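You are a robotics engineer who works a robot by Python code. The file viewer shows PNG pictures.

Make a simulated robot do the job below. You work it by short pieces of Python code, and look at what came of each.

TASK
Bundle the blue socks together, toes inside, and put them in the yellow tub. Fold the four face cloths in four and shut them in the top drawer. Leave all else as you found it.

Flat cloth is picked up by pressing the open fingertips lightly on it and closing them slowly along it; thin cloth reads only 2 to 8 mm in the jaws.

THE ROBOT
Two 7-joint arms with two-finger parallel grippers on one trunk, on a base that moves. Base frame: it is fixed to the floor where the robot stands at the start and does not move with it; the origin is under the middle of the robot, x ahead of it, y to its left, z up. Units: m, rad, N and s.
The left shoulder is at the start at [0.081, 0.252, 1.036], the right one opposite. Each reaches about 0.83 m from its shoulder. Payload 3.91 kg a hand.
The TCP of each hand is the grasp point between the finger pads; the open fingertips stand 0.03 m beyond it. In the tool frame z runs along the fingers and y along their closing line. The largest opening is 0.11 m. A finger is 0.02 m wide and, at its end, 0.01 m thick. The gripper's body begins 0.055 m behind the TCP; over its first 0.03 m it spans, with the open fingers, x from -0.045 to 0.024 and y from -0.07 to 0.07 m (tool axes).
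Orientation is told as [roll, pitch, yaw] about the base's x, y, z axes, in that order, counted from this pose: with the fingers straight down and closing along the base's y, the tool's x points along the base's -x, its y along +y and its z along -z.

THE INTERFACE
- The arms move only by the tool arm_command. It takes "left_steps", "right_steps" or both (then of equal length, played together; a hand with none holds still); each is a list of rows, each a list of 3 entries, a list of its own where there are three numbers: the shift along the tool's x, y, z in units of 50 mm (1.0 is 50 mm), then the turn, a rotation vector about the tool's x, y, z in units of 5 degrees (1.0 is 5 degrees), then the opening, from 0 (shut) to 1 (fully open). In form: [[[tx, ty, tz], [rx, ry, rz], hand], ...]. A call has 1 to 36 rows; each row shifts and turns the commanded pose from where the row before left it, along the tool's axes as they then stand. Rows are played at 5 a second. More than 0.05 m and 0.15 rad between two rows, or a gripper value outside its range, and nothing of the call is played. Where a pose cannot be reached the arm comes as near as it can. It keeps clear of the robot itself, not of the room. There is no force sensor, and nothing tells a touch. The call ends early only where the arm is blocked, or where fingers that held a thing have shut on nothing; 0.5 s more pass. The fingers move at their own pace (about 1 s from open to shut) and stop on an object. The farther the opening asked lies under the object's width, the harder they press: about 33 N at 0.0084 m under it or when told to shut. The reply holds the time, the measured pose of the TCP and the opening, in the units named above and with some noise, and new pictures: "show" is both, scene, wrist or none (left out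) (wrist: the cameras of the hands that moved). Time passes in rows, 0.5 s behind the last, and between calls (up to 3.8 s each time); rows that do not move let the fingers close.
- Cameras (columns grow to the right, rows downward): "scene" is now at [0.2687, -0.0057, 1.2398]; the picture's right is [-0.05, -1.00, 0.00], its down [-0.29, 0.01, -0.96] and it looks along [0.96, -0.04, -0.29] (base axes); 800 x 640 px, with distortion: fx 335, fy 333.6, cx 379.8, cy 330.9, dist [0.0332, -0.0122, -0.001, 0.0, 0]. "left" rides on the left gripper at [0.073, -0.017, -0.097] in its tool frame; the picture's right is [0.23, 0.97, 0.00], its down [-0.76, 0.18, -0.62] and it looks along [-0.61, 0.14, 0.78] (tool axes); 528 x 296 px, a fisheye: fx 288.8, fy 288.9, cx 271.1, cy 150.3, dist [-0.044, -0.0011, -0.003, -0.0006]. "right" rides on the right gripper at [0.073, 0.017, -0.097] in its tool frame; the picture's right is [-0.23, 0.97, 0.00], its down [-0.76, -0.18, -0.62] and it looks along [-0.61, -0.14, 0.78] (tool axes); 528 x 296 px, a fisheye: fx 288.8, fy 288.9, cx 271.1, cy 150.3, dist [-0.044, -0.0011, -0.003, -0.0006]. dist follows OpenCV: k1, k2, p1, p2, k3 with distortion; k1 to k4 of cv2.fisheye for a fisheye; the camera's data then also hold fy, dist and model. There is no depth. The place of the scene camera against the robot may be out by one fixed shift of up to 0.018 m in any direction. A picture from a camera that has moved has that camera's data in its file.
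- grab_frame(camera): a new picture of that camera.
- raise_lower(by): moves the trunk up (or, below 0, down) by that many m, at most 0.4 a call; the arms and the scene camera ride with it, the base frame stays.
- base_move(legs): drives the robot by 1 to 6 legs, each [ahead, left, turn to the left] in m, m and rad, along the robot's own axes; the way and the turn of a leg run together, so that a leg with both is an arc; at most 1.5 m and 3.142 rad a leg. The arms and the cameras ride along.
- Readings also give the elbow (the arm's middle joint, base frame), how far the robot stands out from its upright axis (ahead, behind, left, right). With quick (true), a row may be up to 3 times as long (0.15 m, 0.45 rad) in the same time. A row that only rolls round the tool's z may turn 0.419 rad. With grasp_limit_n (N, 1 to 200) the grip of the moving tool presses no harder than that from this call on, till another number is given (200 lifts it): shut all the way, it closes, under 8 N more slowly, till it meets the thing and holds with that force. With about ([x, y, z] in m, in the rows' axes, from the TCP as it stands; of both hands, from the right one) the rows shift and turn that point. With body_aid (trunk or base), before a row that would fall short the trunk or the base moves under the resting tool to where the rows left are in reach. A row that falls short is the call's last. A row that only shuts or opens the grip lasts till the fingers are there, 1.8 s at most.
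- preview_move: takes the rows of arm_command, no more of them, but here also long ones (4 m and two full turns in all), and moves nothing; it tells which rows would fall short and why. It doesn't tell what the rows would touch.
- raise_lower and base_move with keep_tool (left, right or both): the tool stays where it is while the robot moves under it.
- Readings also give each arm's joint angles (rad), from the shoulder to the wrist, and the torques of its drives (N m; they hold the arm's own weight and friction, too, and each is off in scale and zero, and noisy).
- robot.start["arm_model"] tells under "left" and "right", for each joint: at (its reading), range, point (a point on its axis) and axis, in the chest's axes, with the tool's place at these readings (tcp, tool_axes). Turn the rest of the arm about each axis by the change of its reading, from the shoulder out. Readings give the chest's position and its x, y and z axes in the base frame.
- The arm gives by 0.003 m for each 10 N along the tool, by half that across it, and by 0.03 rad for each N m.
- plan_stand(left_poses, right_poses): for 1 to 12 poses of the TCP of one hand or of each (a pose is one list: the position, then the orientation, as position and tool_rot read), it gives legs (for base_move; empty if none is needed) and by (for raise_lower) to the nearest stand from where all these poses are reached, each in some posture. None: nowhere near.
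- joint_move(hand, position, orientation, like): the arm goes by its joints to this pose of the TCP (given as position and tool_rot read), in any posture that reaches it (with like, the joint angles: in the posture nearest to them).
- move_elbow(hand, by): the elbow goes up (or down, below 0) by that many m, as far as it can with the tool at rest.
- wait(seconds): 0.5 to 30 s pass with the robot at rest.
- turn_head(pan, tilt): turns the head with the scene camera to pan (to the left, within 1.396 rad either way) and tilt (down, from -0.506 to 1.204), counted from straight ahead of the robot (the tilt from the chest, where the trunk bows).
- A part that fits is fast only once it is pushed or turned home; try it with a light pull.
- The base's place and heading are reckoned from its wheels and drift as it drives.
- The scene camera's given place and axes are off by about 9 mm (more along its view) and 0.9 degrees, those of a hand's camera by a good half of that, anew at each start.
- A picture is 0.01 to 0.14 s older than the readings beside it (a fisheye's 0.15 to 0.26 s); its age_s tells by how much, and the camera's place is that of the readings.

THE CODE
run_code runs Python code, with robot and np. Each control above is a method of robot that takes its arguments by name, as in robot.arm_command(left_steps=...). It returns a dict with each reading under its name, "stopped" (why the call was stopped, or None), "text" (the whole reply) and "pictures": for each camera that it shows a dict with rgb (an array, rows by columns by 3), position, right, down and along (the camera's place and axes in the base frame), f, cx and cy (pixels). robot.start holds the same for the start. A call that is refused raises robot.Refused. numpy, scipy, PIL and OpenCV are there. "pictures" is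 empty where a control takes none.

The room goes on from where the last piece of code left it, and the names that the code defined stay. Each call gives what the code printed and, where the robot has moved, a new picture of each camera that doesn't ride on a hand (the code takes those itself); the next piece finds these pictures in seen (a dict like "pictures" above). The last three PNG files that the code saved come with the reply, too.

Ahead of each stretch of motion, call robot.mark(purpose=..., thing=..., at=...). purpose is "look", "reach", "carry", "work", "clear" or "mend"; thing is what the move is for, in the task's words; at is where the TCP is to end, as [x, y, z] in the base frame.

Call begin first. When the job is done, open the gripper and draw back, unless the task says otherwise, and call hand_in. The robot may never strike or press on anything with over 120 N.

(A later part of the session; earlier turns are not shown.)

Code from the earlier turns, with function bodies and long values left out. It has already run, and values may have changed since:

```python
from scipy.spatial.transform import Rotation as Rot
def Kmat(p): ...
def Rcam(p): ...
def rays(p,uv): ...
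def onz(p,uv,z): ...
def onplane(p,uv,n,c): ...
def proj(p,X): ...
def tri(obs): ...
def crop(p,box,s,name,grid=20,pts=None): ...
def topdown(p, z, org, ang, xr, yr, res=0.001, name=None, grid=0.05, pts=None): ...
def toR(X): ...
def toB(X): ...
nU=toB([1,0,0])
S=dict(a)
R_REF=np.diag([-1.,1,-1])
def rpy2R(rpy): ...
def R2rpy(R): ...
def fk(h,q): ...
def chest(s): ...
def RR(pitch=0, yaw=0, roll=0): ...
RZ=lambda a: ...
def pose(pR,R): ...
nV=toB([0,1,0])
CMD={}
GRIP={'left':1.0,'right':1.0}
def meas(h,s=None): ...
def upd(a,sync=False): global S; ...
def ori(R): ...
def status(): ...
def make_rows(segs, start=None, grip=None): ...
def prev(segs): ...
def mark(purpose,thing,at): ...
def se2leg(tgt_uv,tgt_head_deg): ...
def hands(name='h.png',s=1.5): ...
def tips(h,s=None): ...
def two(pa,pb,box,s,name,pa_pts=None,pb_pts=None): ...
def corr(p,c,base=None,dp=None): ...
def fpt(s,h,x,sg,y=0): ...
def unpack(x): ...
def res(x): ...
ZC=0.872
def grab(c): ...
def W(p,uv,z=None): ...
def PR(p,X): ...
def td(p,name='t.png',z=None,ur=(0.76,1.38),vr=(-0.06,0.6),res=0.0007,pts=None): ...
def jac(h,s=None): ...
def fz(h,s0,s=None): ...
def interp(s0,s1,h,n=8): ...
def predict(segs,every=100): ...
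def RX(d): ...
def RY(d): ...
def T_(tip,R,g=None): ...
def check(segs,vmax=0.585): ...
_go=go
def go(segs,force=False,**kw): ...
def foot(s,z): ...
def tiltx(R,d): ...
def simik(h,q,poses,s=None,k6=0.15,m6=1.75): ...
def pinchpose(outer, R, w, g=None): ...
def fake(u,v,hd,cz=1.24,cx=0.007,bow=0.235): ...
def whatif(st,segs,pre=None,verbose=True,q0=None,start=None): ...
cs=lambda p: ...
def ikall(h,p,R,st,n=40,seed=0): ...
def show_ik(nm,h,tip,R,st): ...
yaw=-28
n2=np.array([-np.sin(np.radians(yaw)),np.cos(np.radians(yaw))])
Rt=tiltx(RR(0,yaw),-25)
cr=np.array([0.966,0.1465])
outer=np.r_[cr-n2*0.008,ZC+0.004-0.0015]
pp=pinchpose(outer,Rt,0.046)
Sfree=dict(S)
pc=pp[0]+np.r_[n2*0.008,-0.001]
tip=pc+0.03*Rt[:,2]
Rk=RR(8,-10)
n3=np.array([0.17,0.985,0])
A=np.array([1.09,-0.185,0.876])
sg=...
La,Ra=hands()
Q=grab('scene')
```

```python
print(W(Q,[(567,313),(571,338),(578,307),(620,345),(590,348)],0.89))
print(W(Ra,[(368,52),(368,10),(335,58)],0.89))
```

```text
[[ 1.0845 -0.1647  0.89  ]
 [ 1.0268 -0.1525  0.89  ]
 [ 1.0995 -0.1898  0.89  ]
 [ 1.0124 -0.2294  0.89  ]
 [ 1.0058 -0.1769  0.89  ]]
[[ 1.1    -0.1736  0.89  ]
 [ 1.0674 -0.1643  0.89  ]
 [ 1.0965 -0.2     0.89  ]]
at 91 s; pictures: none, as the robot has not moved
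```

```python
Rb=tiltx(RR(0,-10),28)
sg=[dict(right=T_([1.075,-0.222,0.935],tiltx(RR(0,-10),14)),v=0.012),dict(right=T_([1.075,-0.198,0.914],Rb),v=0.01)]
go(sg); Q=grab('scene'); crop(Q,(490,200,720,390),4,'a.png')
p,R=CMD['right']
mark('clear','blue socks',[1.0,-0.05,1.08])
p1=p+[0.002,0.014,0.006]
go([dict(right=(p1,None,0.34),n=4),dict(right=(p1+[0,0.012,0.05],),v=0.025),dict(right=([1.04,0.02,1.06],RR(25,0),0.4))]); status()
Q=grab('scene'); crop(Q,(490,200,720,390),4,'b.png')
```

```text
t 96.6 base [0.5258 0.1851] head -0.1 chest [0.5336 0.1832 1.2394] bow 0.24 out [0.6, 0.28, 0.47, 0.51] trunk [-0.488, 0.027]
left [1.1011 0.3508 1.0294] fing [ 0.26  0.   -0.97] close [-0.  1. -0.] w 0.0445 elb [0.8517 0.5834 1.24  ] q [ 1.84  0.55 -1.68  1.51  1.38 -1.33  1.  ] cmd-meas [-0.0011 -0.0008  0.0006]
right [1.0409 0.0211 1.0608] fing [ 0.42 -0.   -0.91] close [-0.    1.   -0.01] w 0.0432 elb [ 0.8289 -0.2564  1.2122] q [ 1.71  0.69 -1.46  1.92  1.1  -1.5   1.22] cmd-meas [-0.0009 -0.0011 -0.0008]
at 97 s; pictures: scene, a.png, b.png
```

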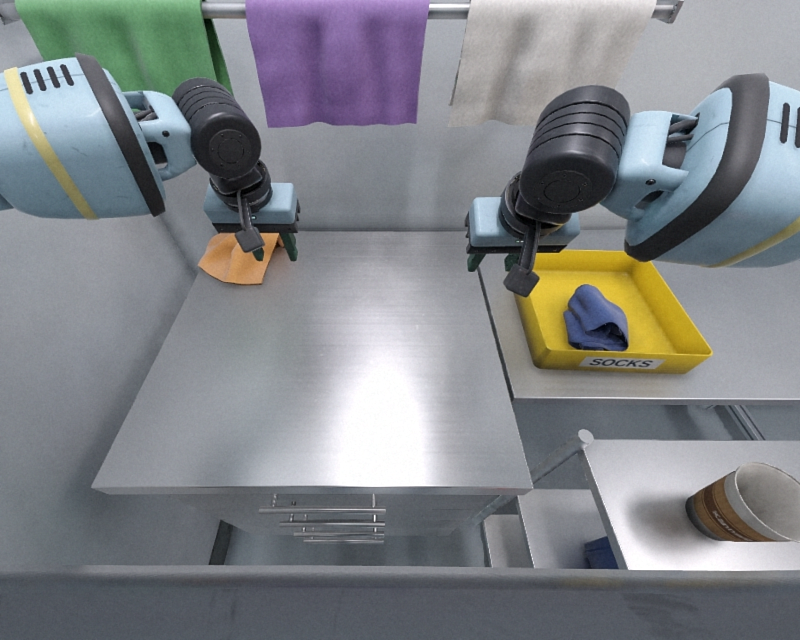

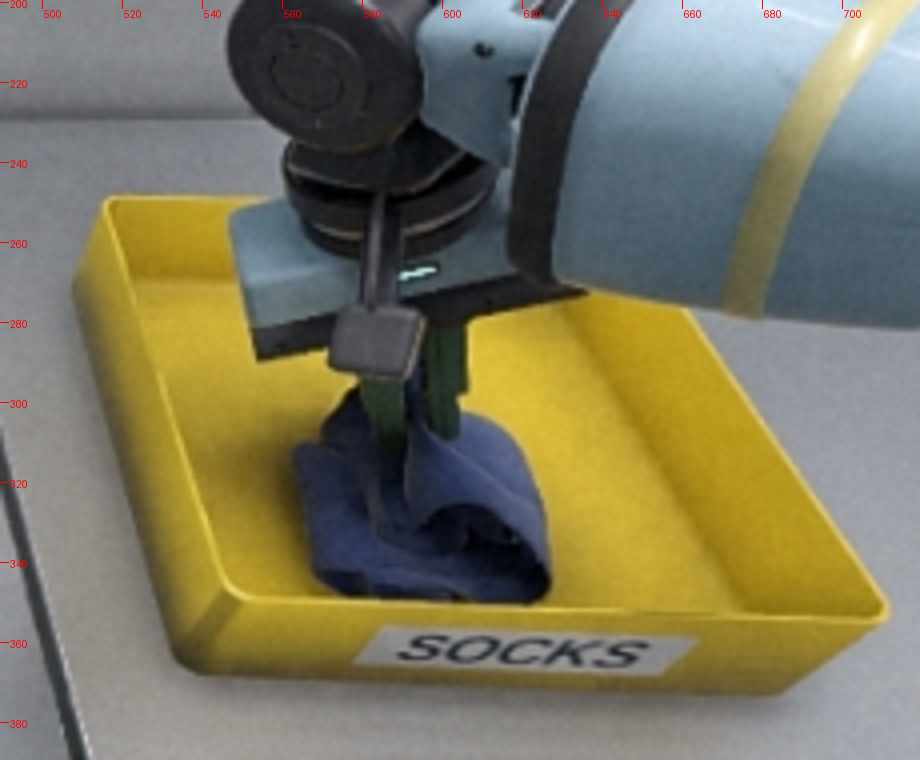

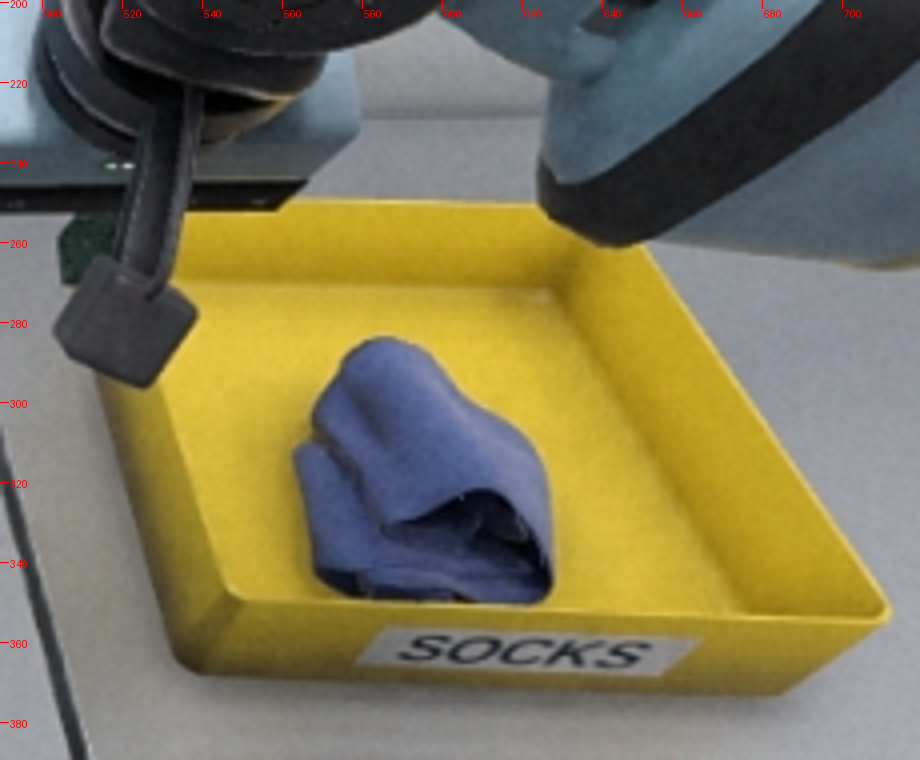

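```python
def LT(low,R,w,g=None):
    # pose with the tip of the lower finger's pad at 'low'
    y=R[:,1]*np.sign(R[2,1]) if abs(R[2,1])>0.05 else R[:,1]*np.sign(-R[0,1]*R[2,2])
    return T_(np.array(low,float)+y*w/2,R,w/0.11 if g is None else g)
RLr=RR(128,0,-90); RRr=RR(128,0,90)
preL=LT([1.195,0.325,1.125],RLr,0.045); preR=LT([1.195,0.149,1.125],RRr,0.045)
sg=[dict(left=preL,right=preR)]
predict(sg); prev(sg)
def dump(segs,step=3):
    rows,traj=make_rows(segs)
    for h in traj:
        o=simik(h,S[h+'_joint angles'],traj[h][1:])
        for i in list(range(0,len(o),step))+[len(o)-1]: print(h,i,'tcp',np.round(traj[h][i+1][0],3),'elb',np.round(o[i][1][3],3),'wr',np.round(o[i][1][5],3),np.round(o[i][0],2),'%.3f'%o[i][2])
def rest(vL,vR,A=0.98):
    return [dict(left=LT([1.25,vL,1.162],RLr,0,0),right=LT([1.25,vR,1.162],RRr,0,0)),
     dict(left=T_([1.08,vL-0.02,1.19],RR(80,0,-90)),right=T_([1.08,vR-0.02,1.19],RR(80,0,90))),
     dict(left=T_([A,vL-0.04,1.12],RR(50,0,-90)),right=T_([A,vR-0.04,1.12],RR(50,0,90))),
     dict(left=T_([A+0.11,vL-0.04,1.0],RR(35,0,-90)),right=T_([A+0.11,vR-0.04,1.0],RR(35,0,90))),
     dict(left=T_([A+0.02,vL-0.04,0.89],RR(35,0,-90)),right=T_([A+0.02,vR-0.04,0.89],RR(35,0,90)))]
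dump(sg+rest(0.325,0.149))
```

```text
left 17 rows; elbow end [0.881  0.4973 1.2298] vmax 0.578 zmin 1.230 wrist [1.0078 0.325  1.0073] q [ 1.86  0.24 -2.44  1.44 -0.56 -1.77  0.92] err 0.0001
right 17 rows; elbow end [ 0.8859 -0.0377  1.2207] vmax -0.036 zmin 1.217 wrist [1.0078 0.149  1.0073] q [ 1.83 -0.03 -2.44  1.26 -0.38 -1.78  0.88] err 0.0001
17 rows: every row is in reach
left 0 tcp [1.103 0.349 1.036] elb [0.855 0.578 1.249] wr [1.038 0.332 1.213] [ 1.87  0.53 -1.73  1.56  1.27 -1.35  1.04] 0.000
left 3 tcp [1.114 0.344 1.052] elb [0.863 0.554 1.269] wr [1.002 0.288 1.195] [ 1.94  0.45 -1.87  1.67  0.95 -1.44  1.14] 0.000
left 6 tcp [1.124 0.34  1.069] elb [0.871 0.526 1.279] wr [0.974 0.262 1.156] [ 1.99  0.35 -2.04  1.73  0.64 -1.55  1.19] 0.000
left 9 tcp [1.134 0.335 1.085] elb [0.878 0.496 1.282] wr [0.962 0.258 1.106] [ 2.01  0.25 -2.23  1.72  0.34 -1.67  1.21] 0.000
left 12 tcp [1.144 0.331 1.102] elb [0.882 0.475 1.274] wr [0.969 0.275 1.056] [ 1.99  0.18 -2.41  1.64  0.04 -1.77  1.17] 0.000
left 15 tcp [1.154 0.326 1.119] elb [0.882 0.489 1.241] wr [0.995 0.31  1.016] [ 1.9   0.22 -2.45  1.5  -0.4  -1.8   0.98] 0.000
left 18 tcp [1.226 0.325 1.144] elb [0.882 0.483 1.207] wr [1.077 0.325 1.027] [ 1.78  0.21 -2.3   1.12 -0.62 -1.51  0.97] 0.000
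left 21 tcp [1.138 0.315 1.169] elb [0.859 0.557 1.29 ] wr [0.954 0.315 1.123] [ 2.04  0.44 -2.22  1.85 -0.27 -1.5   0.62] 0.000
left 24 tcp [1.05  0.305 1.195] elb [0.828 0.587 1.348] wr [0.863 0.305 1.228] [ 2.24  0.55 -2.06  2.23  0.31 -1.48  0.41] 0.000
left 27 tcp [0.98  0.29  1.153] elb [0.828 0.582 1.356] wr [0.82  0.29  1.255] [ 2.26  0.54 -1.94  2.34  0.77 -1.48  0.36] 0.000
left 30 tcp [1.003 0.285 1.093] elb [0.841 0.576 1.328] wr [0.871 0.285 1.23 ] [ 2.16  0.52 -1.96  2.17  0.92 -1.33  0.24] 0.000
left 33 tcp [1.073 0.285 1.025] elb [0.86  0.555 1.288] wr [0.964 0.285 1.18 ] [ 2.02  0.45 -2.    1.82  1.02 -1.12  0.01] 0.000
left 36 tcp [1.005 0.285 0.942] elb [0.864 0.556 1.241] wr [0.896 0.285 1.098] [ 1.88  0.45 -2.09  1.99  0.75 -1.18  0.28] 0.000
left 37 tcp [0.983 0.285 0.915] elb [0.865 0.554 1.222] wr [0.874 0.285 1.07 ] [ 1.82  0.44 -2.12  2.02  0.66 -1.21  0.35] 0.000
right 0 tcp [1.047 0.028 1.064] elb [ 0.838 -0.244  1.217] wr [0.953 0.042 1.228] [ 1.74  0.64 -1.5   1.93  1.01 -1.54  1.23] 0.000
right 3 tcp [1.068 0.05  1.075] elb [ 0.862 -0.197  1.231] wr [0.935 0.101 1.202] [ 1.8   0.49 -1.67  1.91  0.72 -1.67  1.23] 0.000
right 6 tcp [1.088 0.073 1.086] elb [ 0.878 -0.149  1.243] wr [0.927 0.144 1.158] [ 1.86  0.33 -1.86  1.84  0.45 -1.77  1.18] 0.000
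right 9 tcp [1.109 0.096 1.098] elb [ 0.886 -0.1    1.255] wr [0.933 0.166 1.107] [ 1.91  0.17 -2.09  1.72  0.24 -1.82  1.14] 0.000
right 12 tcp [1.13  0.119 1.109] elb [ 0.887 -0.054  1.258] wr [0.955 0.17  1.056] [ 1.94  0.02 -2.32  1.55  0.06 -1.84  1.09] 0.000
right 15 tcp [1.151 0.141 1.12 ] elb [ 0.886 -0.036  1.233] wr [0.992 0.156 1.017] [ 1.87 -0.04 -2.44  1.34 -0.24 -1.81  0.95] 0.000
right 18 tcp [1.226 0.149 1.144] elb [ 0.882 -0.025  1.191] wr [1.077 0.149 1.027] [ 1.74 -0.06 -2.32  0.89 -0.48 -1.49  0.91] 0.000
right 21 tcp [1.138 0.139 1.169] elb [ 0.881 -0.114  1.284] wr [0.954 0.139 1.123] [ 2.01  0.21 -2.16  1.71 -0.15 -1.56  0.59] 0.000
right 24 tcp [1.05  0.129 1.195] elb [ 0.858 -0.16   1.337] wr [0.863 0.129 1.228] [ 2.17  0.36 -1.95  2.11  0.37 -1.58  0.39] 0.000
right 27 tcp [0.98  0.114 1.153] elb [ 0.851 -0.183  1.335] wr [0.82  0.114 1.255] [ 2.16  0.44 -1.83  2.28  0.78 -1.59  0.34] 0.000
right 30 tcp [1.003 0.109 1.093] elb [ 0.857 -0.19   1.303] wr [0.871 0.109 1.23 ] [ 2.06  0.46 -1.84  2.13  0.9  -1.43  0.21] 0.000
right 33 tcp [1.073 0.109 1.025] elb [ 0.87  -0.173  1.264] wr [0.964 0.109 1.18 ] [ 1.93  0.4  -1.88  1.78  0.99 -1.21 -0.01] 0.000
right 36 tcp [1.005 0.109 0.942] elb [ 0.87  -0.174  1.218] wr [0.896 0.109 1.098] [ 1.79  0.4  -1.99  1.95  0.75 -1.27  0.24] 0.000
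right 37 tcp [0.983 0.109 0.915] elb [ 0.87  -0.171  1.199] wr [0.874 0.109 1.07 ] [ 1.74  0.39 -2.02  1.98  0.67 -1.29  0.31] 0.000
at 97 s; pictures: scene
```

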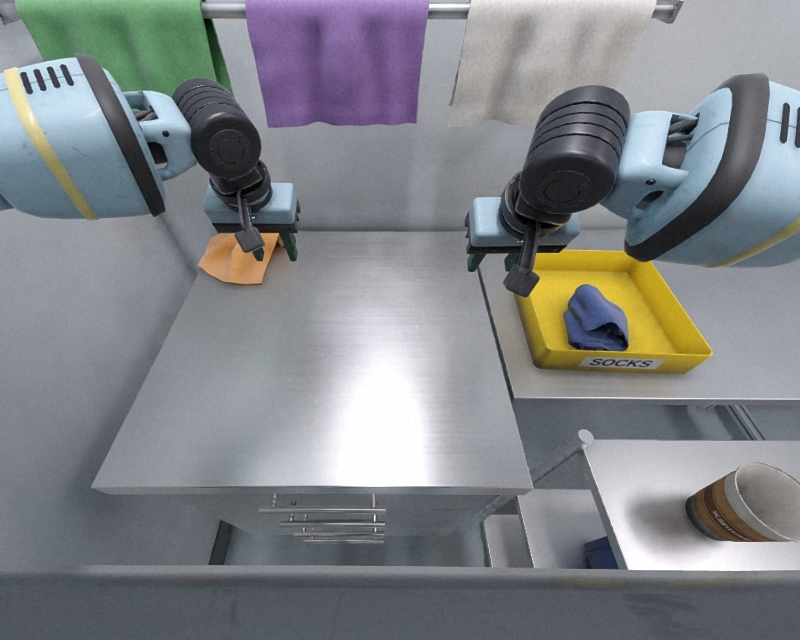

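```python
def RE(e):
    # e = pitch,yaw,roll,splay (deg); splay turns the fingers to the left about the closing axis
    return Rot.from_euler('z',e[1],degrees=True).as_matrix()@RY(-e[0])@RX(e[3])@Rot.from_euler('z',e[2],degrees=True).as_matrix()@R_REF
def epath(keys,v=0.035,w=0.13,smooth=0):
    # keys: list of dict(hand=(tip,e,g), v=..); first key is the start. returns one-row segs
    hs=[h for h in('left','right') if h in keys[0]]; pts={h:[np.r_[keys[0][h][0],keys[0][h][1],keys[0][h][2]].astype(float)] for h in hs}
    for k in keys[1:]:
        tg={h:(np.r_[k[h][0],k[h][1],k[h][2]].astype(float) if h in k else pts[h][-1]) for h in hs}; n=k.get('n',1)
        for h in hs:
            a_,b_=pts[h][-1],tg[h]; Rs=[RE((a_+(b_-a_)*f)[3:7]) for f in np.linspace(0,1,11)]
            ang=10*max(Rot.from_matrix(x.T@y).magnitude() for x,y in zip(Rs[:-1],Rs[1:]))
            n=max(n,int(np.ceil(np.linalg.norm(b_[:3]-a_[:3])/k.get('v',v)-1e-6)),int(np.ceil(ang/k.get('w',w)-1e-6)))
        for h in hs:
            a_=pts[h][-1]; pts[h]+=[a_+(tg[h]-a_)*i/n for i in range(1,n+1)]
    for h in hs:
        P=np.array(pts[h])
        for _ in range(smooth): P[1:-1,:7]=0.25*P[:-2,:7]+0.5*P[1:-1,:7]+0.25*P[2:,:7]
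        pts[h]=P
    return [dict({h:T_(pts[h][i][:3],RE(pts[h][i][3:7]),pts[h][i][7]) for h in hs},v=0.0499,w=0.149) for i in range(1,len(pts[hs[0]]))]
def tipof(h,m=False):
    p,R=meas(h) if m else CMD[h]; return p+0.03*R[:,2]
EU={'left':(15,0,0,0),'right':(25,0,0,0)}
def here(*hs): return {h:(tipof(h),EU[h],GRIP[h]) for h in hs}
def ego(keys,run=True,show=None,vmax=0.595,**kw):
    hs=[h for h in('left','right') if any(h in k for k in keys)]
    for h in hs: assert Rot.from_matrix(RE(EU[h]).T@CMD[h][1]).magnitude()<0.03,(h,'EU stale')
    sg=epath([here(*hs)]+keys,**kw)
    if not run: return sg
    if not check(sg,vmax): raise RuntimeError('guard: not moved')
    a=_go(sg,show=show)
    if not a['stopped']:
        for h in hs: EU[h]=[k[h][1] for k in keys if h in k][-1]
    return a
def lowtip(low,e,w):
    R=RE(e); y=R[:,1]*np.sign(R[2,1]); return np.array(low,float)+y*w/2
eL=(128,0,-90,-5); eR=(128,0,90,15); print(ori(RE(eL)),ori(RE(eR)))
keys=[dict(left=(lowtip([1.19,0.325,1.125],eL,0.045),eL,0.41),right=(lowtip([1.19,0.149,1.125],eR,0.045),eR,0.41))]
sg=ego(keys,run=False); dump(sg,5); prev(sg);
```

```text
fing [ 0.79 -0.09  0.61] close [-0.62  0.    0.79] fing [0.76 0.26 0.59] close [ 0.62  0.   -0.79]
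left 0 tcp [1.101 0.349 1.036] elb [0.847 0.593 1.244] wr [1.034 0.35  1.214] [ 1.85  0.58 -1.7   1.6   1.29 -1.29  1.  ] 0.000
left 5 tcp [1.105 0.344 1.062] elb [0.831 0.62  1.25 ] wr [0.966 0.348 1.191] [ 1.89  0.67 -1.81  1.89  0.74 -1.15  1.02] 0.000
left 10 tcp [1.115 0.338 1.083] elb [0.831 0.62  1.238] wr [0.932 0.347 1.135] [ 1.86  0.67 -1.95  1.98  0.08 -1.21  1.02] 0.000
left 15 tcp [1.13  0.333 1.103] elb [0.847 0.594 1.222] wr [0.944 0.346 1.067] [ 1.82  0.57 -2.11  1.84 -0.48 -1.39  0.94] 0.000
left 20 tcp [1.153 0.328 1.124] elb [0.868 0.542 1.202] wr [1.003 0.344 1.008] [ 1.76  0.39 -2.24  1.48 -0.83 -1.62  0.8 ] 0.000
left 20 tcp [1.153 0.328 1.124] elb [0.868 0.542 1.202] wr [1.003 0.344 1.008] [ 1.76  0.39 -2.24  1.48 -0.83 -1.62  0.8 ] 0.000
right 0 tcp [1.044 0.026 1.064] elb [ 0.827 -0.26   1.212] wr [0.949 0.023 1.229] [ 1.71  0.7  -1.47  1.96  1.02 -1.46  1.2 ] 0.000
right 5 tcp [1.064 0.055 1.082] elb [ 0.829 -0.257  1.21 ] wr [0.909 0.04  1.192] [ 1.72  0.69 -1.61  2.09  0.52 -1.33  1.06] 0.000
right 10 tcp [1.088 0.083 1.096] elb [ 0.841 -0.236  1.202] wr [0.903 0.057 1.132] [ 1.72  0.62 -1.79  2.04 -0.05 -1.29  0.94] 0.000
right 15 tcp [1.118 0.112 1.11 ] elb [ 0.86  -0.195  1.194] wr [0.937 0.075 1.066] [ 1.71  0.47 -1.98  1.81 -0.57 -1.33  0.83] 0.000
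right 20 tcp [1.153 0.141 1.125] elb [ 0.878 -0.129  1.183] wr [1.009 0.092 1.012] [ 1.7   0.26 -2.12  1.38 -0.94 -1.45  0.71] 0.000
right 20 tcp [1.153 0.141 1.125] elb [ 0.878 -0.129  1.183] wr [1.009 0.092 1.012] [ 1.7   0.26 -2.12  1.38 -0.94 -1.45  0.71] 0.000
21 rows: every row is in reach
at 97 s; pictures: scene
```

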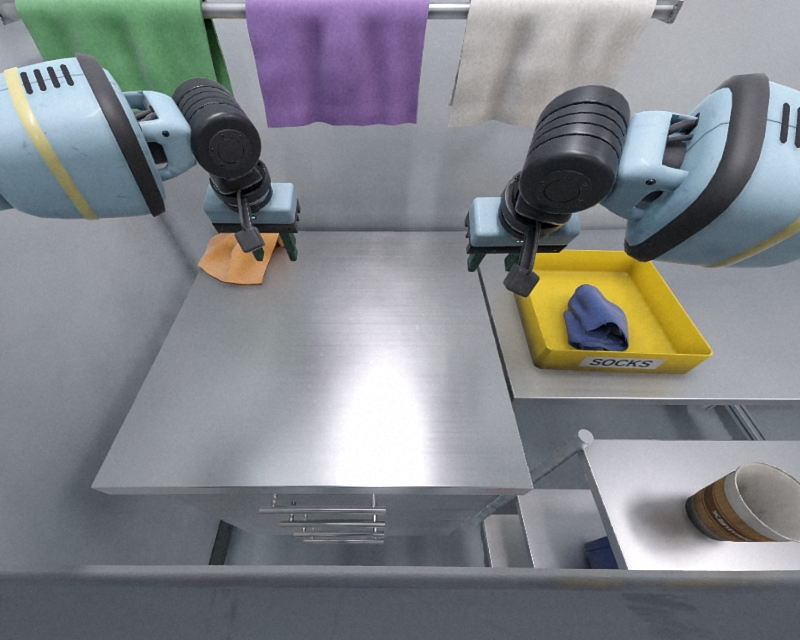

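```python
eL=(128,0,-90,0); eR=(128,0,90,18)
keys=[dict(left=([1.185,0.305,1.05],(65,0,-45,3),0.41),right=([1.13,0.085,1.08],(75,0,45,9),0.41)),
 dict(left=(lowtip([1.19,0.325,1.125],eL,0.045),eL,0.41),right=(lowtip([1.19,0.149,1.125],eR,0.045),eR,0.41))]
sg=ego(keys,run=False,smooth=1); predict(sg)
mark('reach','purple face cloth',[1.22,0.325,1.15])
ego(keys,smooth=1); status()
La,Ra=hands(); Q=grab('scene')
```

```text
left 21 rows; elbow end [0.8771 0.5135 1.2168] vmax 0.587 zmin 1.217 wrist [1.0028 0.325  1.0073] q [ 1.82  0.3  -2.34  1.47 -0.66 -1.75  0.85] err 0.0001
right 21 rows; elbow end [ 0.8741 -0.1426  1.1765] vmax -0.143 zmin 1.176 wrist [1.0113 0.081  1.0139] q [ 1.67  0.3  -2.07  1.39 -1.02 -1.37  0.71] err 0.0001
t 101.4 base [0.5257 0.1851] head -0.1 chest [0.5333 0.183  1.2395] bow 0.24 out [0.67, 0.28, 0.44, 0.4] trunk [-0.488, 0.027]
left [1.1529 0.3253 1.1233] fing [ 0.79 -0.    0.62] close [-0.62 -0.    0.79] w 0.0445 elb [0.8655 0.5383 1.1811] q [ 1.69  0.39 -2.12  1.46 -0.84 -1.63  0.74] cmd-meas [-0.0004 -0.0003  0.001 ]
right [1.1541 0.14   1.1253] fing [0.75 0.31 0.59] close [ 0.62 -0.   -0.79] w 0.0432 elb [ 0.8751 -0.1407  1.18  ] q [ 1.68  0.3  -2.09  1.39 -1.01 -1.38  0.71] cmd-meas [-0.0004 -0.0003 -0.0001]
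at 101 s; pictures: scene, h.png
```

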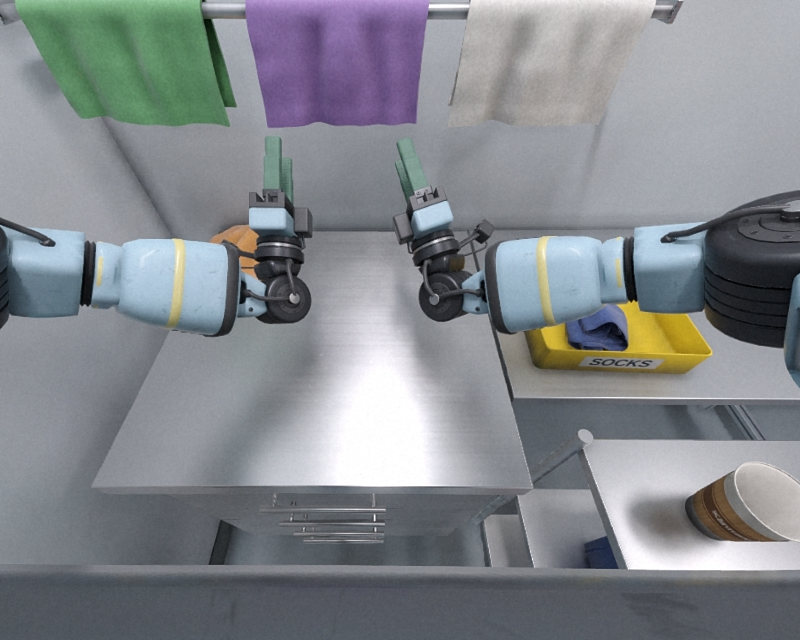

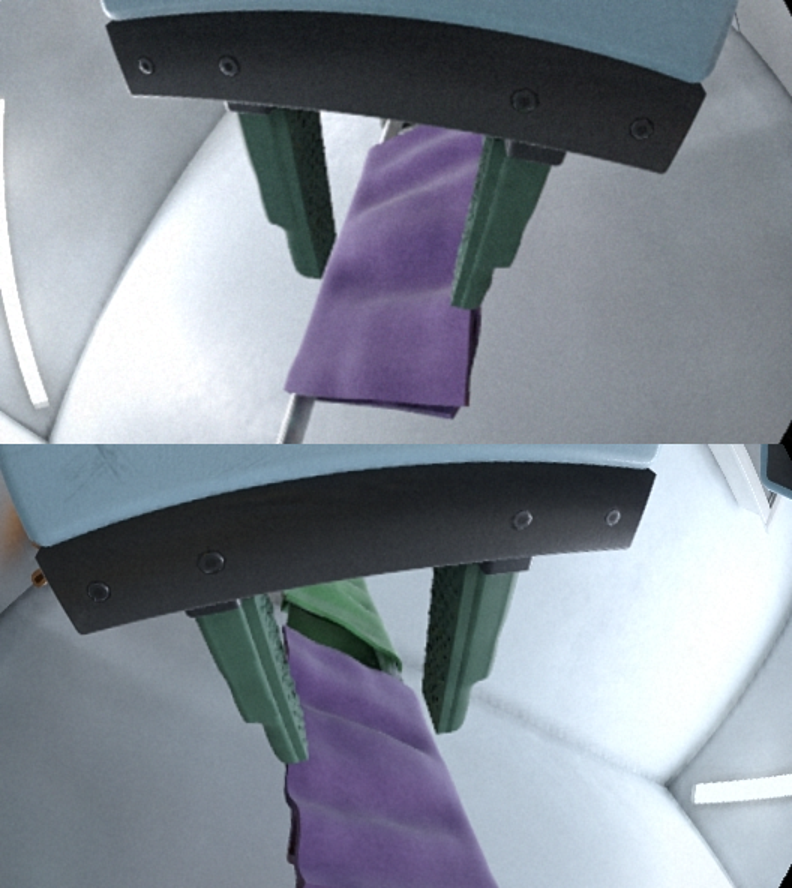

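```python
edge=np.array([[1.235,v,1.149] for v in np.linspace(0.124,0.35,10)])
crop(La,(170,0,370,230),5,'a.png',pts=PR(La,edge))
crop(Ra,(220,0,420,210),5,'b.png',pts=PR(Ra,edge))
crop(Q,(240,90,440,210),6,'c.png',pts=np.vstack([PR(Q,edge),proj(Q,tips('left')),proj(Q,tips('right'))]))
```

```text
at 101 s; pictures: a.png, b.png, c.png
```

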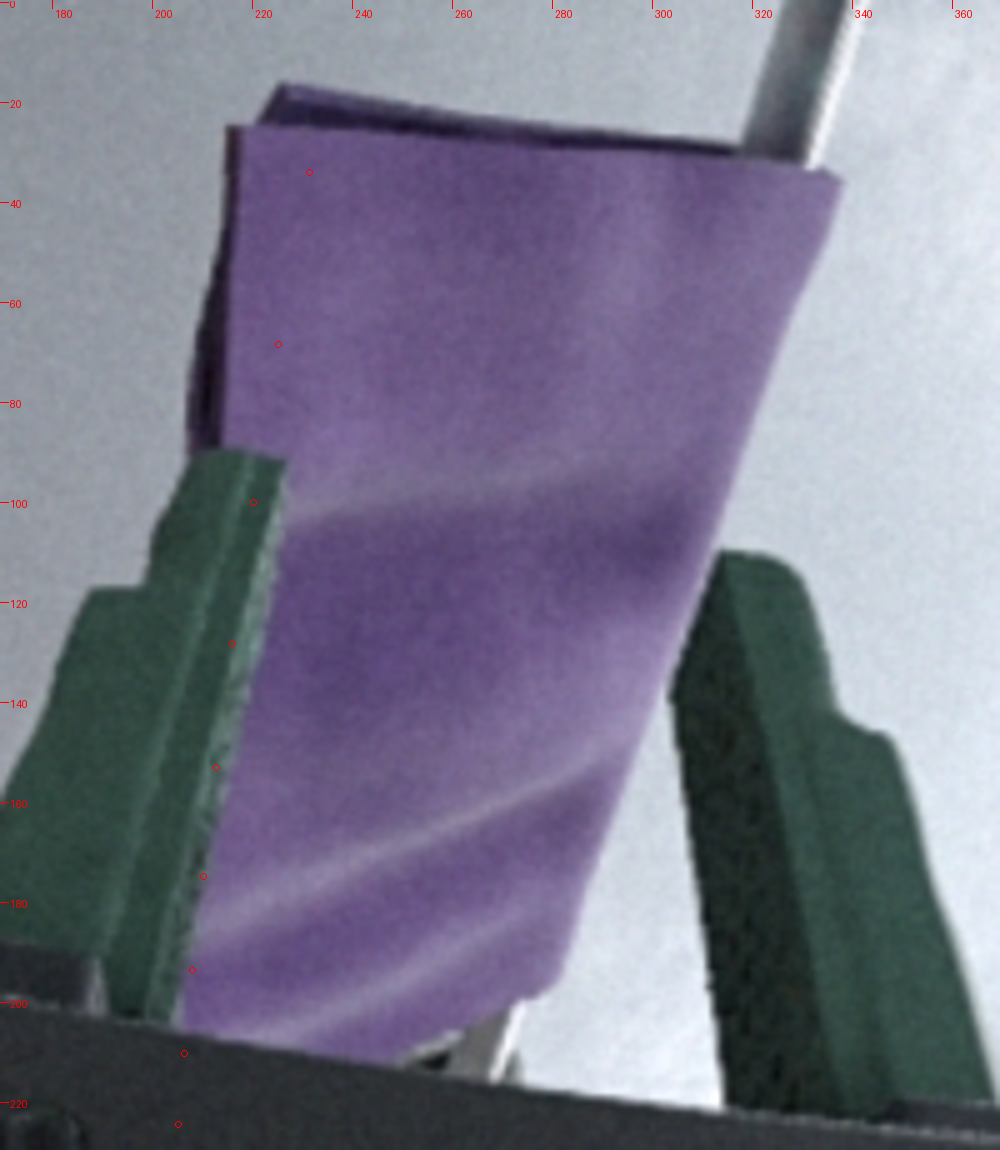

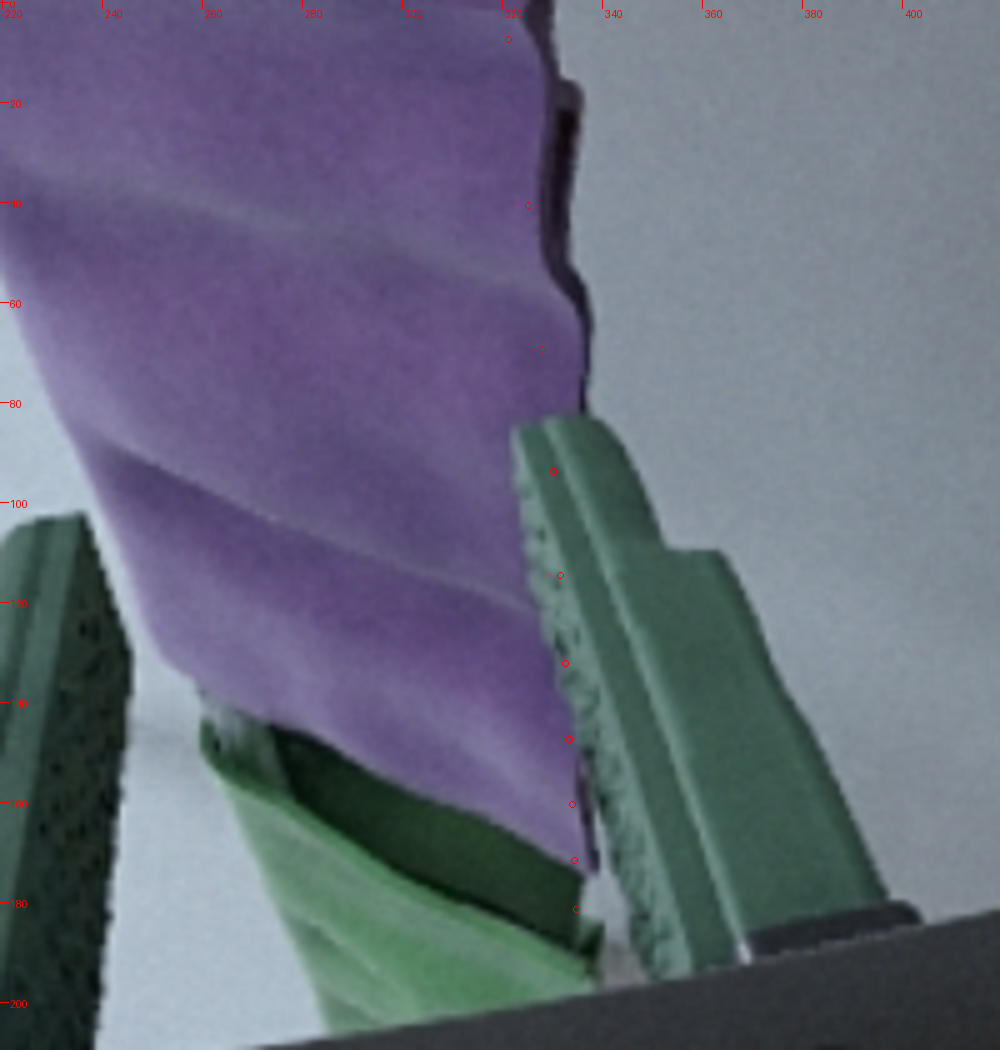

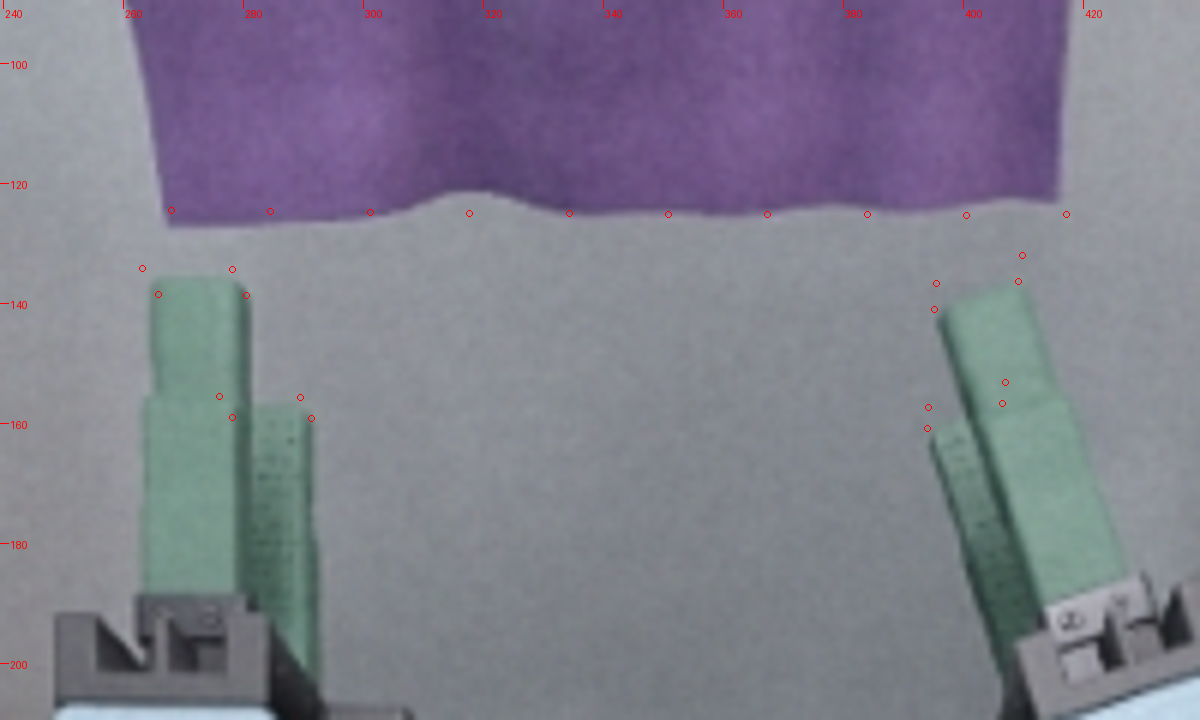

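```python
X,e=tri([(La,(216.5,24.5)),(Q,(267,127)),(Ra,(338,174))]); print(toR(X),e)
X,e=tri([(La,(216.5,24.5)),(Q,(267,127))]); print(toR(X),e)
vb=toR(X)[1]
for dv in(-0.005,0,0.005): print('back corner',toR(onplane(La,[(226,16)],nV,vb+dv)),'rail',toR(onplane(La,[(325,31)],nV,vb+dv)))
def curve_x(pa,uva,pb,poly):
    # depth along pa's ray at which it meets the polyline in pb
    o=np.array(pa['position']); d=rays(pa,[uva])[0]; ts=np.linspace(0.1,0.9,1601); P=o+ts[:,None]*d
    ok=((P-pb['position'])@pb['along'])>0.02; uv=proj(pb,P); poly=np.array(poly,float)
    pl=np.vstack([np.linspace(a_,b_,30) for a_,b_ in zip(poly[:-1],poly[1:])])
    D=np.linalg.norm(uv[:,None]-pl[None],axis=2).min(1); D[~ok]=1e9; i=D.argmin(); return toR(P[i]),round(float(D[i]),1)
polyR=[(324,2),(329,12),(329,25),(328,40),(329,53),(335,62),(336,80)]
for uv in[(416,123),(408,122.5),(400,124),(392,125),(378,123.5),(360,125.3)]: print(uv,*curve_x(Q,uv,Ra,polyR))
polyL=[(217,25),(216,50),(215,70),(214,88)]
for uv in[(272,127),(284,126.8),(295,126.3)]: print(uv,*curve_x(Q,uv,La,polyL))
for v in (0.14,0.15,0.16): print('back R',toR(onplane(Ra,[(334,17)],nV,v)))
```

```text
[1.2456 0.3534 1.1455] [0.0022, 0.0041, 0.0054]
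[1.2436 0.3546 1.1421] [0.0006, 0.0006]
back corner [[1.2825 0.3496 1.1721]] rail [[1.2495 0.3496 1.2584]]
back corner [[1.2639 0.3546 1.1605]] rail [[1.234  0.3546 1.2387]]
back corner [[1.2453 0.3596 1.1489]] rail [[1.2185 0.3596 1.219 ]]
(416, 123) [1.2415 0.1255 1.1497] 0.1
(408, 122.5) [1.244  0.1376 1.1495] 0.1
(400, 124) [1.2397 0.1499 1.149 ] 0.3
(392, 125) [1.2378 0.1621 1.1484] 0.3
(378, 123.5) [1.2442 0.1835 1.148 ] 0.1
(360, 125.3) [1.2499 0.2116 1.1433] 16.9
(272, 127) [1.2428 0.3472 1.1428] 0.2
(284, 126.8) [1.2409 0.3281 1.144 ] 0.1
(295, 126.3) [1.2397 0.3107 1.1452] 0.2
back R [[1.2508 0.14   1.1493]]
back R [[1.2652 0.15   1.1567]]
back R [[1.2796 0.16   1.1641]]
at 101 s; pictures: none, as the robot has not moved
```

```python
def rail_grip(lowL,lowR,eL,eR,w=0.045):
    k=lambda dl,ww,g,**kw: dict({h:(lowtip(np.array(l)+dl,e,ww),e,g) for h,l,e in(('left',lowL,eL),('right',lowR,eR)) if l is not None},**kw)
    ego([k([-0.003,0,-0.023],w,w/0.11,v=0.025),k([0,0,0],w,w/0.11,v=0.01)])
    pic=hands('a.png')
    ego([k([0,0,0],0.004,0,n=5),k([0,0,0],0.004,0,n=3)])
    return pic
La0,Ra0=rail_grip([1.257,0.327,1.157],[1.256,0.150,1.161],eL,eR); status()
La,Ra=hands()
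```

```text
t 105.7 base [0.5258 0.1851] head -0.1 chest [0.5339 0.1831 1.2389] bow 0.24 out [0.74, 0.28, 0.4, 0.36] trunk [-0.488, 0.027]
left [1.2337 0.3273 1.1395] fing [ 0.79 -0.    0.62] close [-0.62 -0.    0.79] w 0.0027 elb [0.8759 0.4965 1.1749] q [ 1.67  0.26 -2.08  1.06 -0.81 -1.41  0.9 ] cmd-meas [-0.0015 -0.0003  0.0006]
right [1.2333 0.1418 1.1446] fing [0.75 0.31 0.59] close [ 0.62 -0.   -0.79] w 0.004 elb [ 0.882  -0.0938  1.176 ] q [ 1.68  0.16 -2.07  0.98 -1.02 -1.19  0.94] cmd-meas [-0.001  -0.001   0.0004]
at 106 s; pictures: scene, a.png, h.png
```

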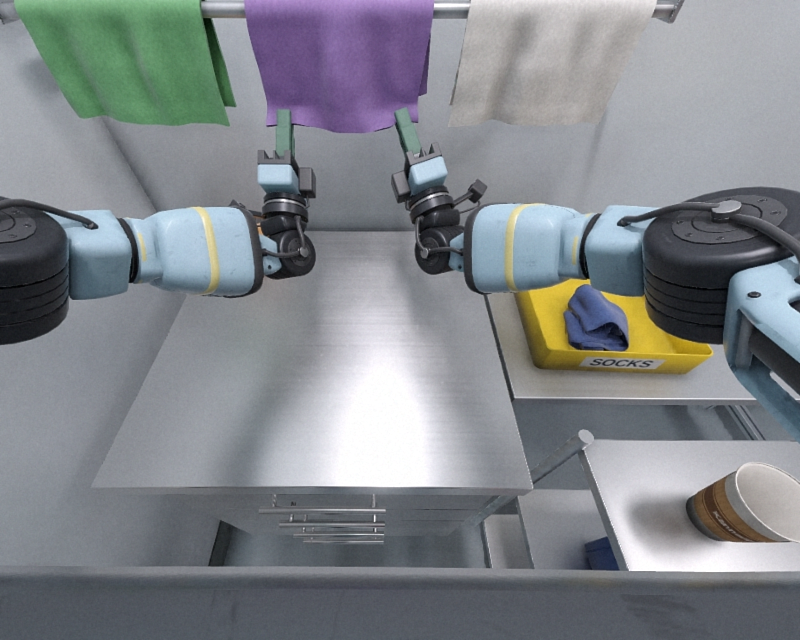

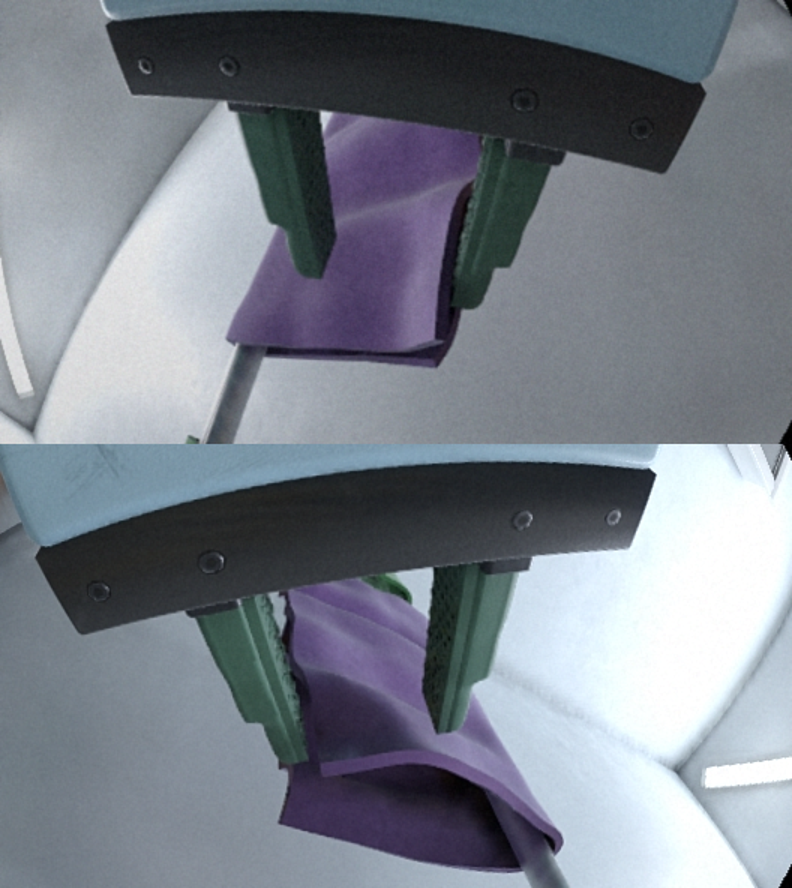

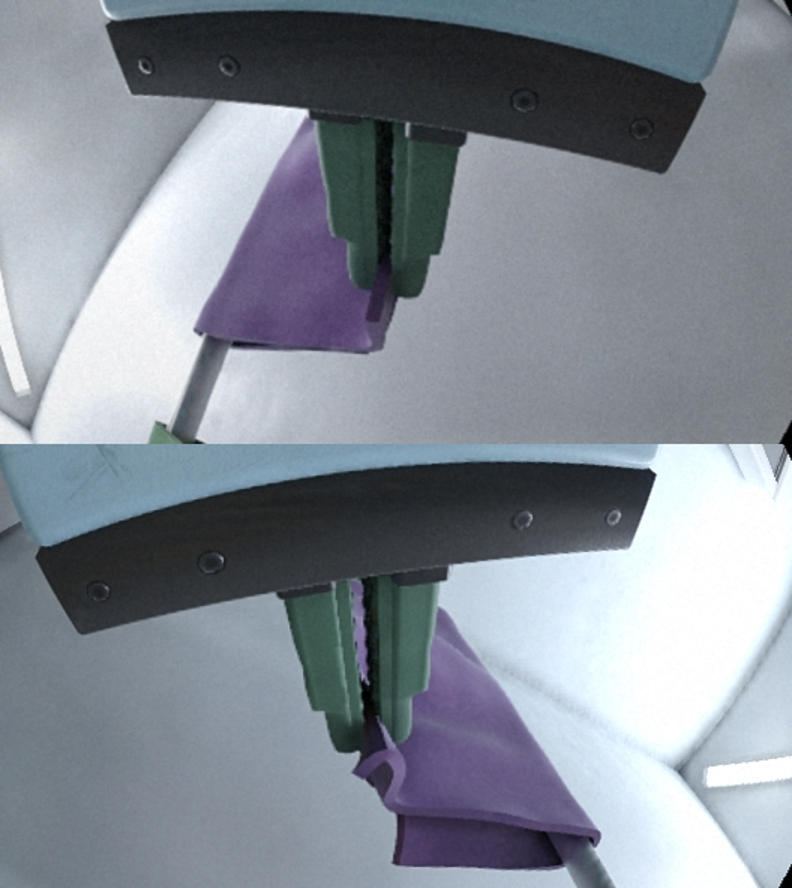

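```python
def both(u,vL,z,pitch,gap,g=0,sL=0,sR=18,yaw=0,**kw):
    c,s=np.cos(np.radians(yaw)),np.sin(np.radians(yaw))
    return dict(left=([u,vL,z],(pitch,yaw,-90,sL),g),right=([u+gap*s,vL-gap*c,z],(pitch,yaw,90,sR),g),**kw)
gap=0.178
keys=[both(1.15,0.322,1.215,102,gap,v=0.025),both(1.035,0.29,1.21,66,gap,v=0.025),both(1.045,0.21,1.14,45,gap+0.003,v=0.025)]
sg=ego(keys,run=False,smooth=1); dump(sg,4); prev(sg);
```

```text
left 0 tcp [1.209 0.326 1.154] elb [0.872 0.53  1.199] wr [1.05  0.326 1.051] [ 1.74  0.37 -2.06  1.33 -0.73 -1.42  0.76] 0.000
left 4 tcp [1.12  0.321 1.206] elb [0.843 0.598 1.267] wr [0.934 0.321 1.168] [ 1.96  0.59 -1.96  1.97 -0.26 -1.44  0.37] 0.000
left 8 tcp [1.029 0.296 1.22 ] elb [0.831 0.602 1.317] wr [0.847 0.296 1.275] [ 2.12  0.61 -1.75  2.26  0.49 -1.56  0.16] 0.000
left 12 tcp [1.017 0.242 1.186] elb [0.855 0.55  1.319] wr [0.864 0.242 1.299] [ 2.09  0.44 -1.65  2.1   0.88 -1.57  0.11] 0.000
left 14 tcp [1.024 0.21  1.161] elb [0.868 0.518 1.309] wr [0.889 0.21  1.296] [ 2.05  0.34 -1.63  1.95  1.   -1.54  0.06] 0.000
right 0 tcp [1.21  0.14  1.158] elb [ 0.88  -0.13   1.199] wr [1.058 0.081 1.06 ] [ 1.74  0.27 -2.04  1.25 -0.92 -1.17  0.79] 0.000
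right 4 tcp [1.122 0.133 1.206] elb [ 0.857 -0.205  1.268] wr [0.944 0.075 1.17 ] [ 1.96  0.5  -1.94  1.9  -0.35 -1.16  0.39] 0.000
right 8 tcp [1.031 0.109 1.219] elb [ 0.817 -0.249  1.333] wr [0.858 0.05  1.271] [ 2.2   0.66 -1.86  2.26  0.43 -1.16  0.22] 0.000
right 12 tcp [1.018 0.053 1.185] elb [ 0.777 -0.296  1.335] wr [ 0.873 -0.006  1.293] [ 2.27  0.84 -1.89  2.25  0.88 -0.98 -0.  ] 0.000
right 14 tcp [1.025 0.02  1.16 ] elb [ 0.761 -0.313  1.327] wr [ 0.897 -0.039  1.288] [ 2.28  0.91 -1.94  2.18  1.09 -0.9  -0.18] 0.000
15 rows: every row is in reach
at 106 s; pictures: scene
```

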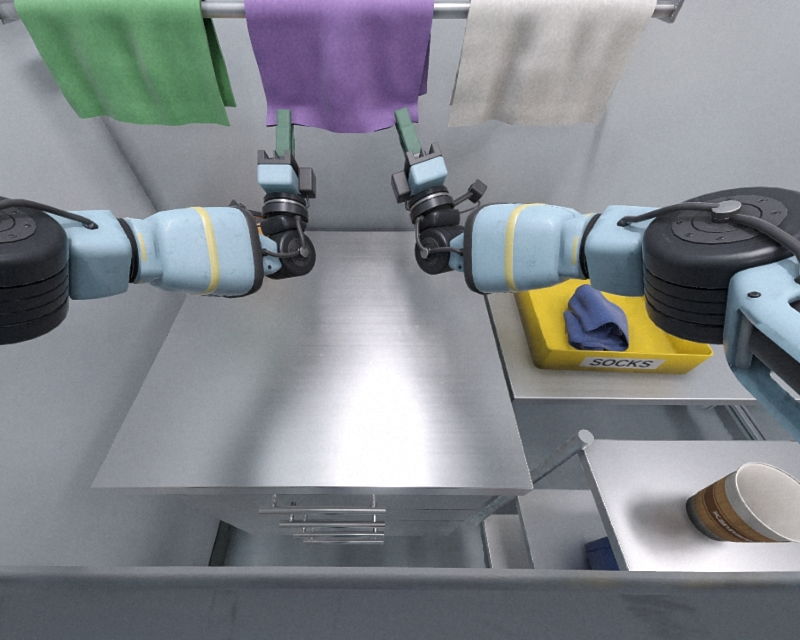

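```python
keys=[both(1.15,0.305,1.215,100,gap,v=0.022),both(1.03,0.265,1.205,64,gap,v=0.022),both(1.045,0.215,1.145,45,gap+0.003,v=0.022)]
predict(ego(keys,run=False,smooth=1))
mark('carry','purple face cloth',[1.03,0.215,1.165])
ego(keys,smooth=1); status()
La,Ra=hands(); Q=grab('scene')
```

```text
left 16 rows; elbow end [0.8681 0.5229 1.3023] vmax 0.589 zmin 1.196 wrist [0.8894 0.2151 1.3005] q [ 2.02  0.35 -1.59  1.96  0.99 -1.57  0.04] err 0.0000
right 16 rows; elbow end [ 0.7617 -0.3069  1.3424] vmax -0.128 zmin 1.196 wrist [ 0.897 -0.034  1.293] q [ 2.34  0.88 -2.    2.18  1.1  -0.87 -0.15] err 0.0000
t 109.9 base [0.5258 0.1851] head -0.1 chest [0.5332 0.1831 1.2402] bow 0.23 out [0.53, 0.28, 0.4, 0.56] trunk [-0.488, 0.027]
left [1.0252 0.2152 1.1654] fing [ 0.71 -0.   -0.71] close [ 0.71 -0.    0.71] w 0.0027 elb [0.8665 0.523  1.307 ] q [ 2.03  0.35 -1.61  1.95  1.   -1.55  0.04] cmd-meas [-0.0014 -0.0002  0.0008]
right [1.0265 0.0255 1.1651] fing [ 0.67  0.31 -0.67] close [-0.71 -0.   -0.71] w 0.004 elb [ 0.7623 -0.3054  1.3449] q [ 2.34  0.87 -2.01  2.17  1.1  -0.86 -0.15] cmd-meas [-0.0017 -0.0008  0.0001]
at 111 s; pictures: scene, h.png
```

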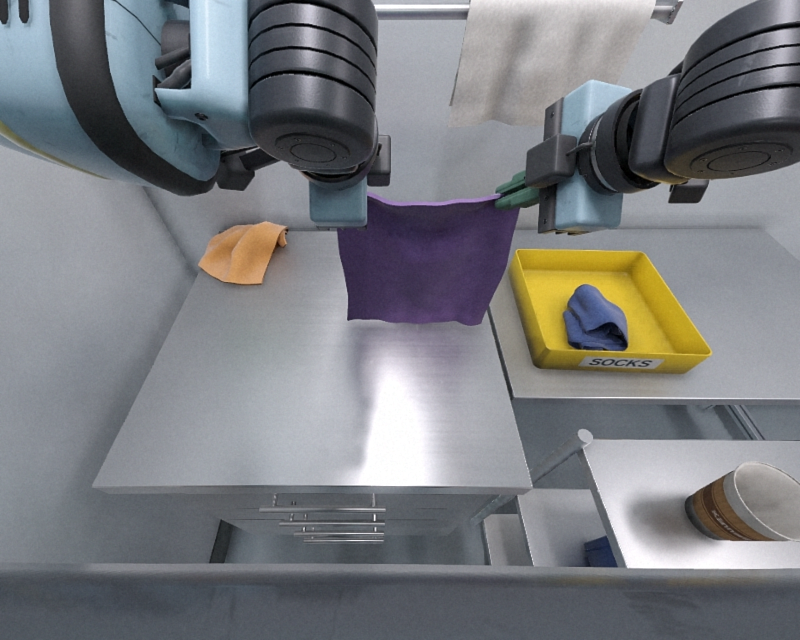

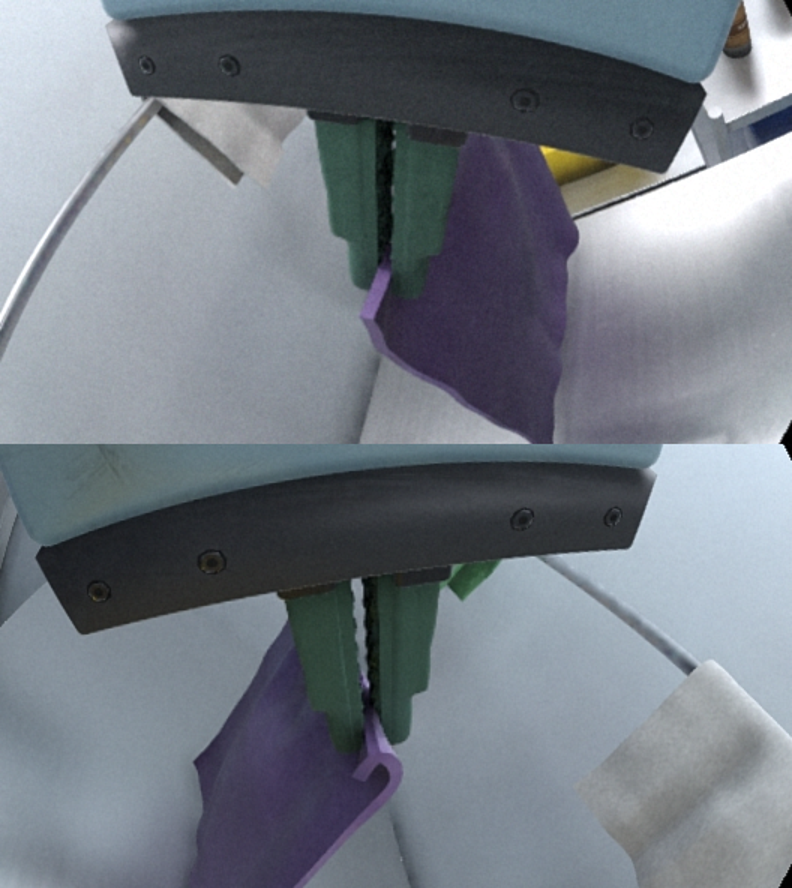

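```python
for u in(1.045,1.055,1.065): print(u,toR(onplane(Q,[(347,320),(481,323),(415,323),(430,203)],nU,u)).round(3).tolist())
print(toR(tri([(Q,(481,323)),(La,(527-578/1.5,295-238/1.5))])[0]), toR(tri([(Q,(347,320)),(Ra,(527-195/1.5,295-(762-444)/1.5))])[0]))
crop(Q,(320,170,540,340),5,'a.png')
```

```text
1.045 [[1.045, 0.237, 0.914], [1.045, 0.003, 0.908], [1.045, 0.118, 0.907], [1.045, 0.119, 1.137]]
1.055 [[1.055, 0.238, 0.902], [1.055, -0.002, 0.896], [1.055, 0.116, 0.895], [1.055, 0.117, 1.131]]
1.065 [[1.065, 0.24, 0.89], [1.065, -0.006, 0.883], [1.065, 0.115, 0.883], [1.065, 0.116, 1.125]]
[ 1.0978 -0.0216  0.843 ] [1.0694 0.2417 0.89  ]
at 111 s; pictures: a.png
```

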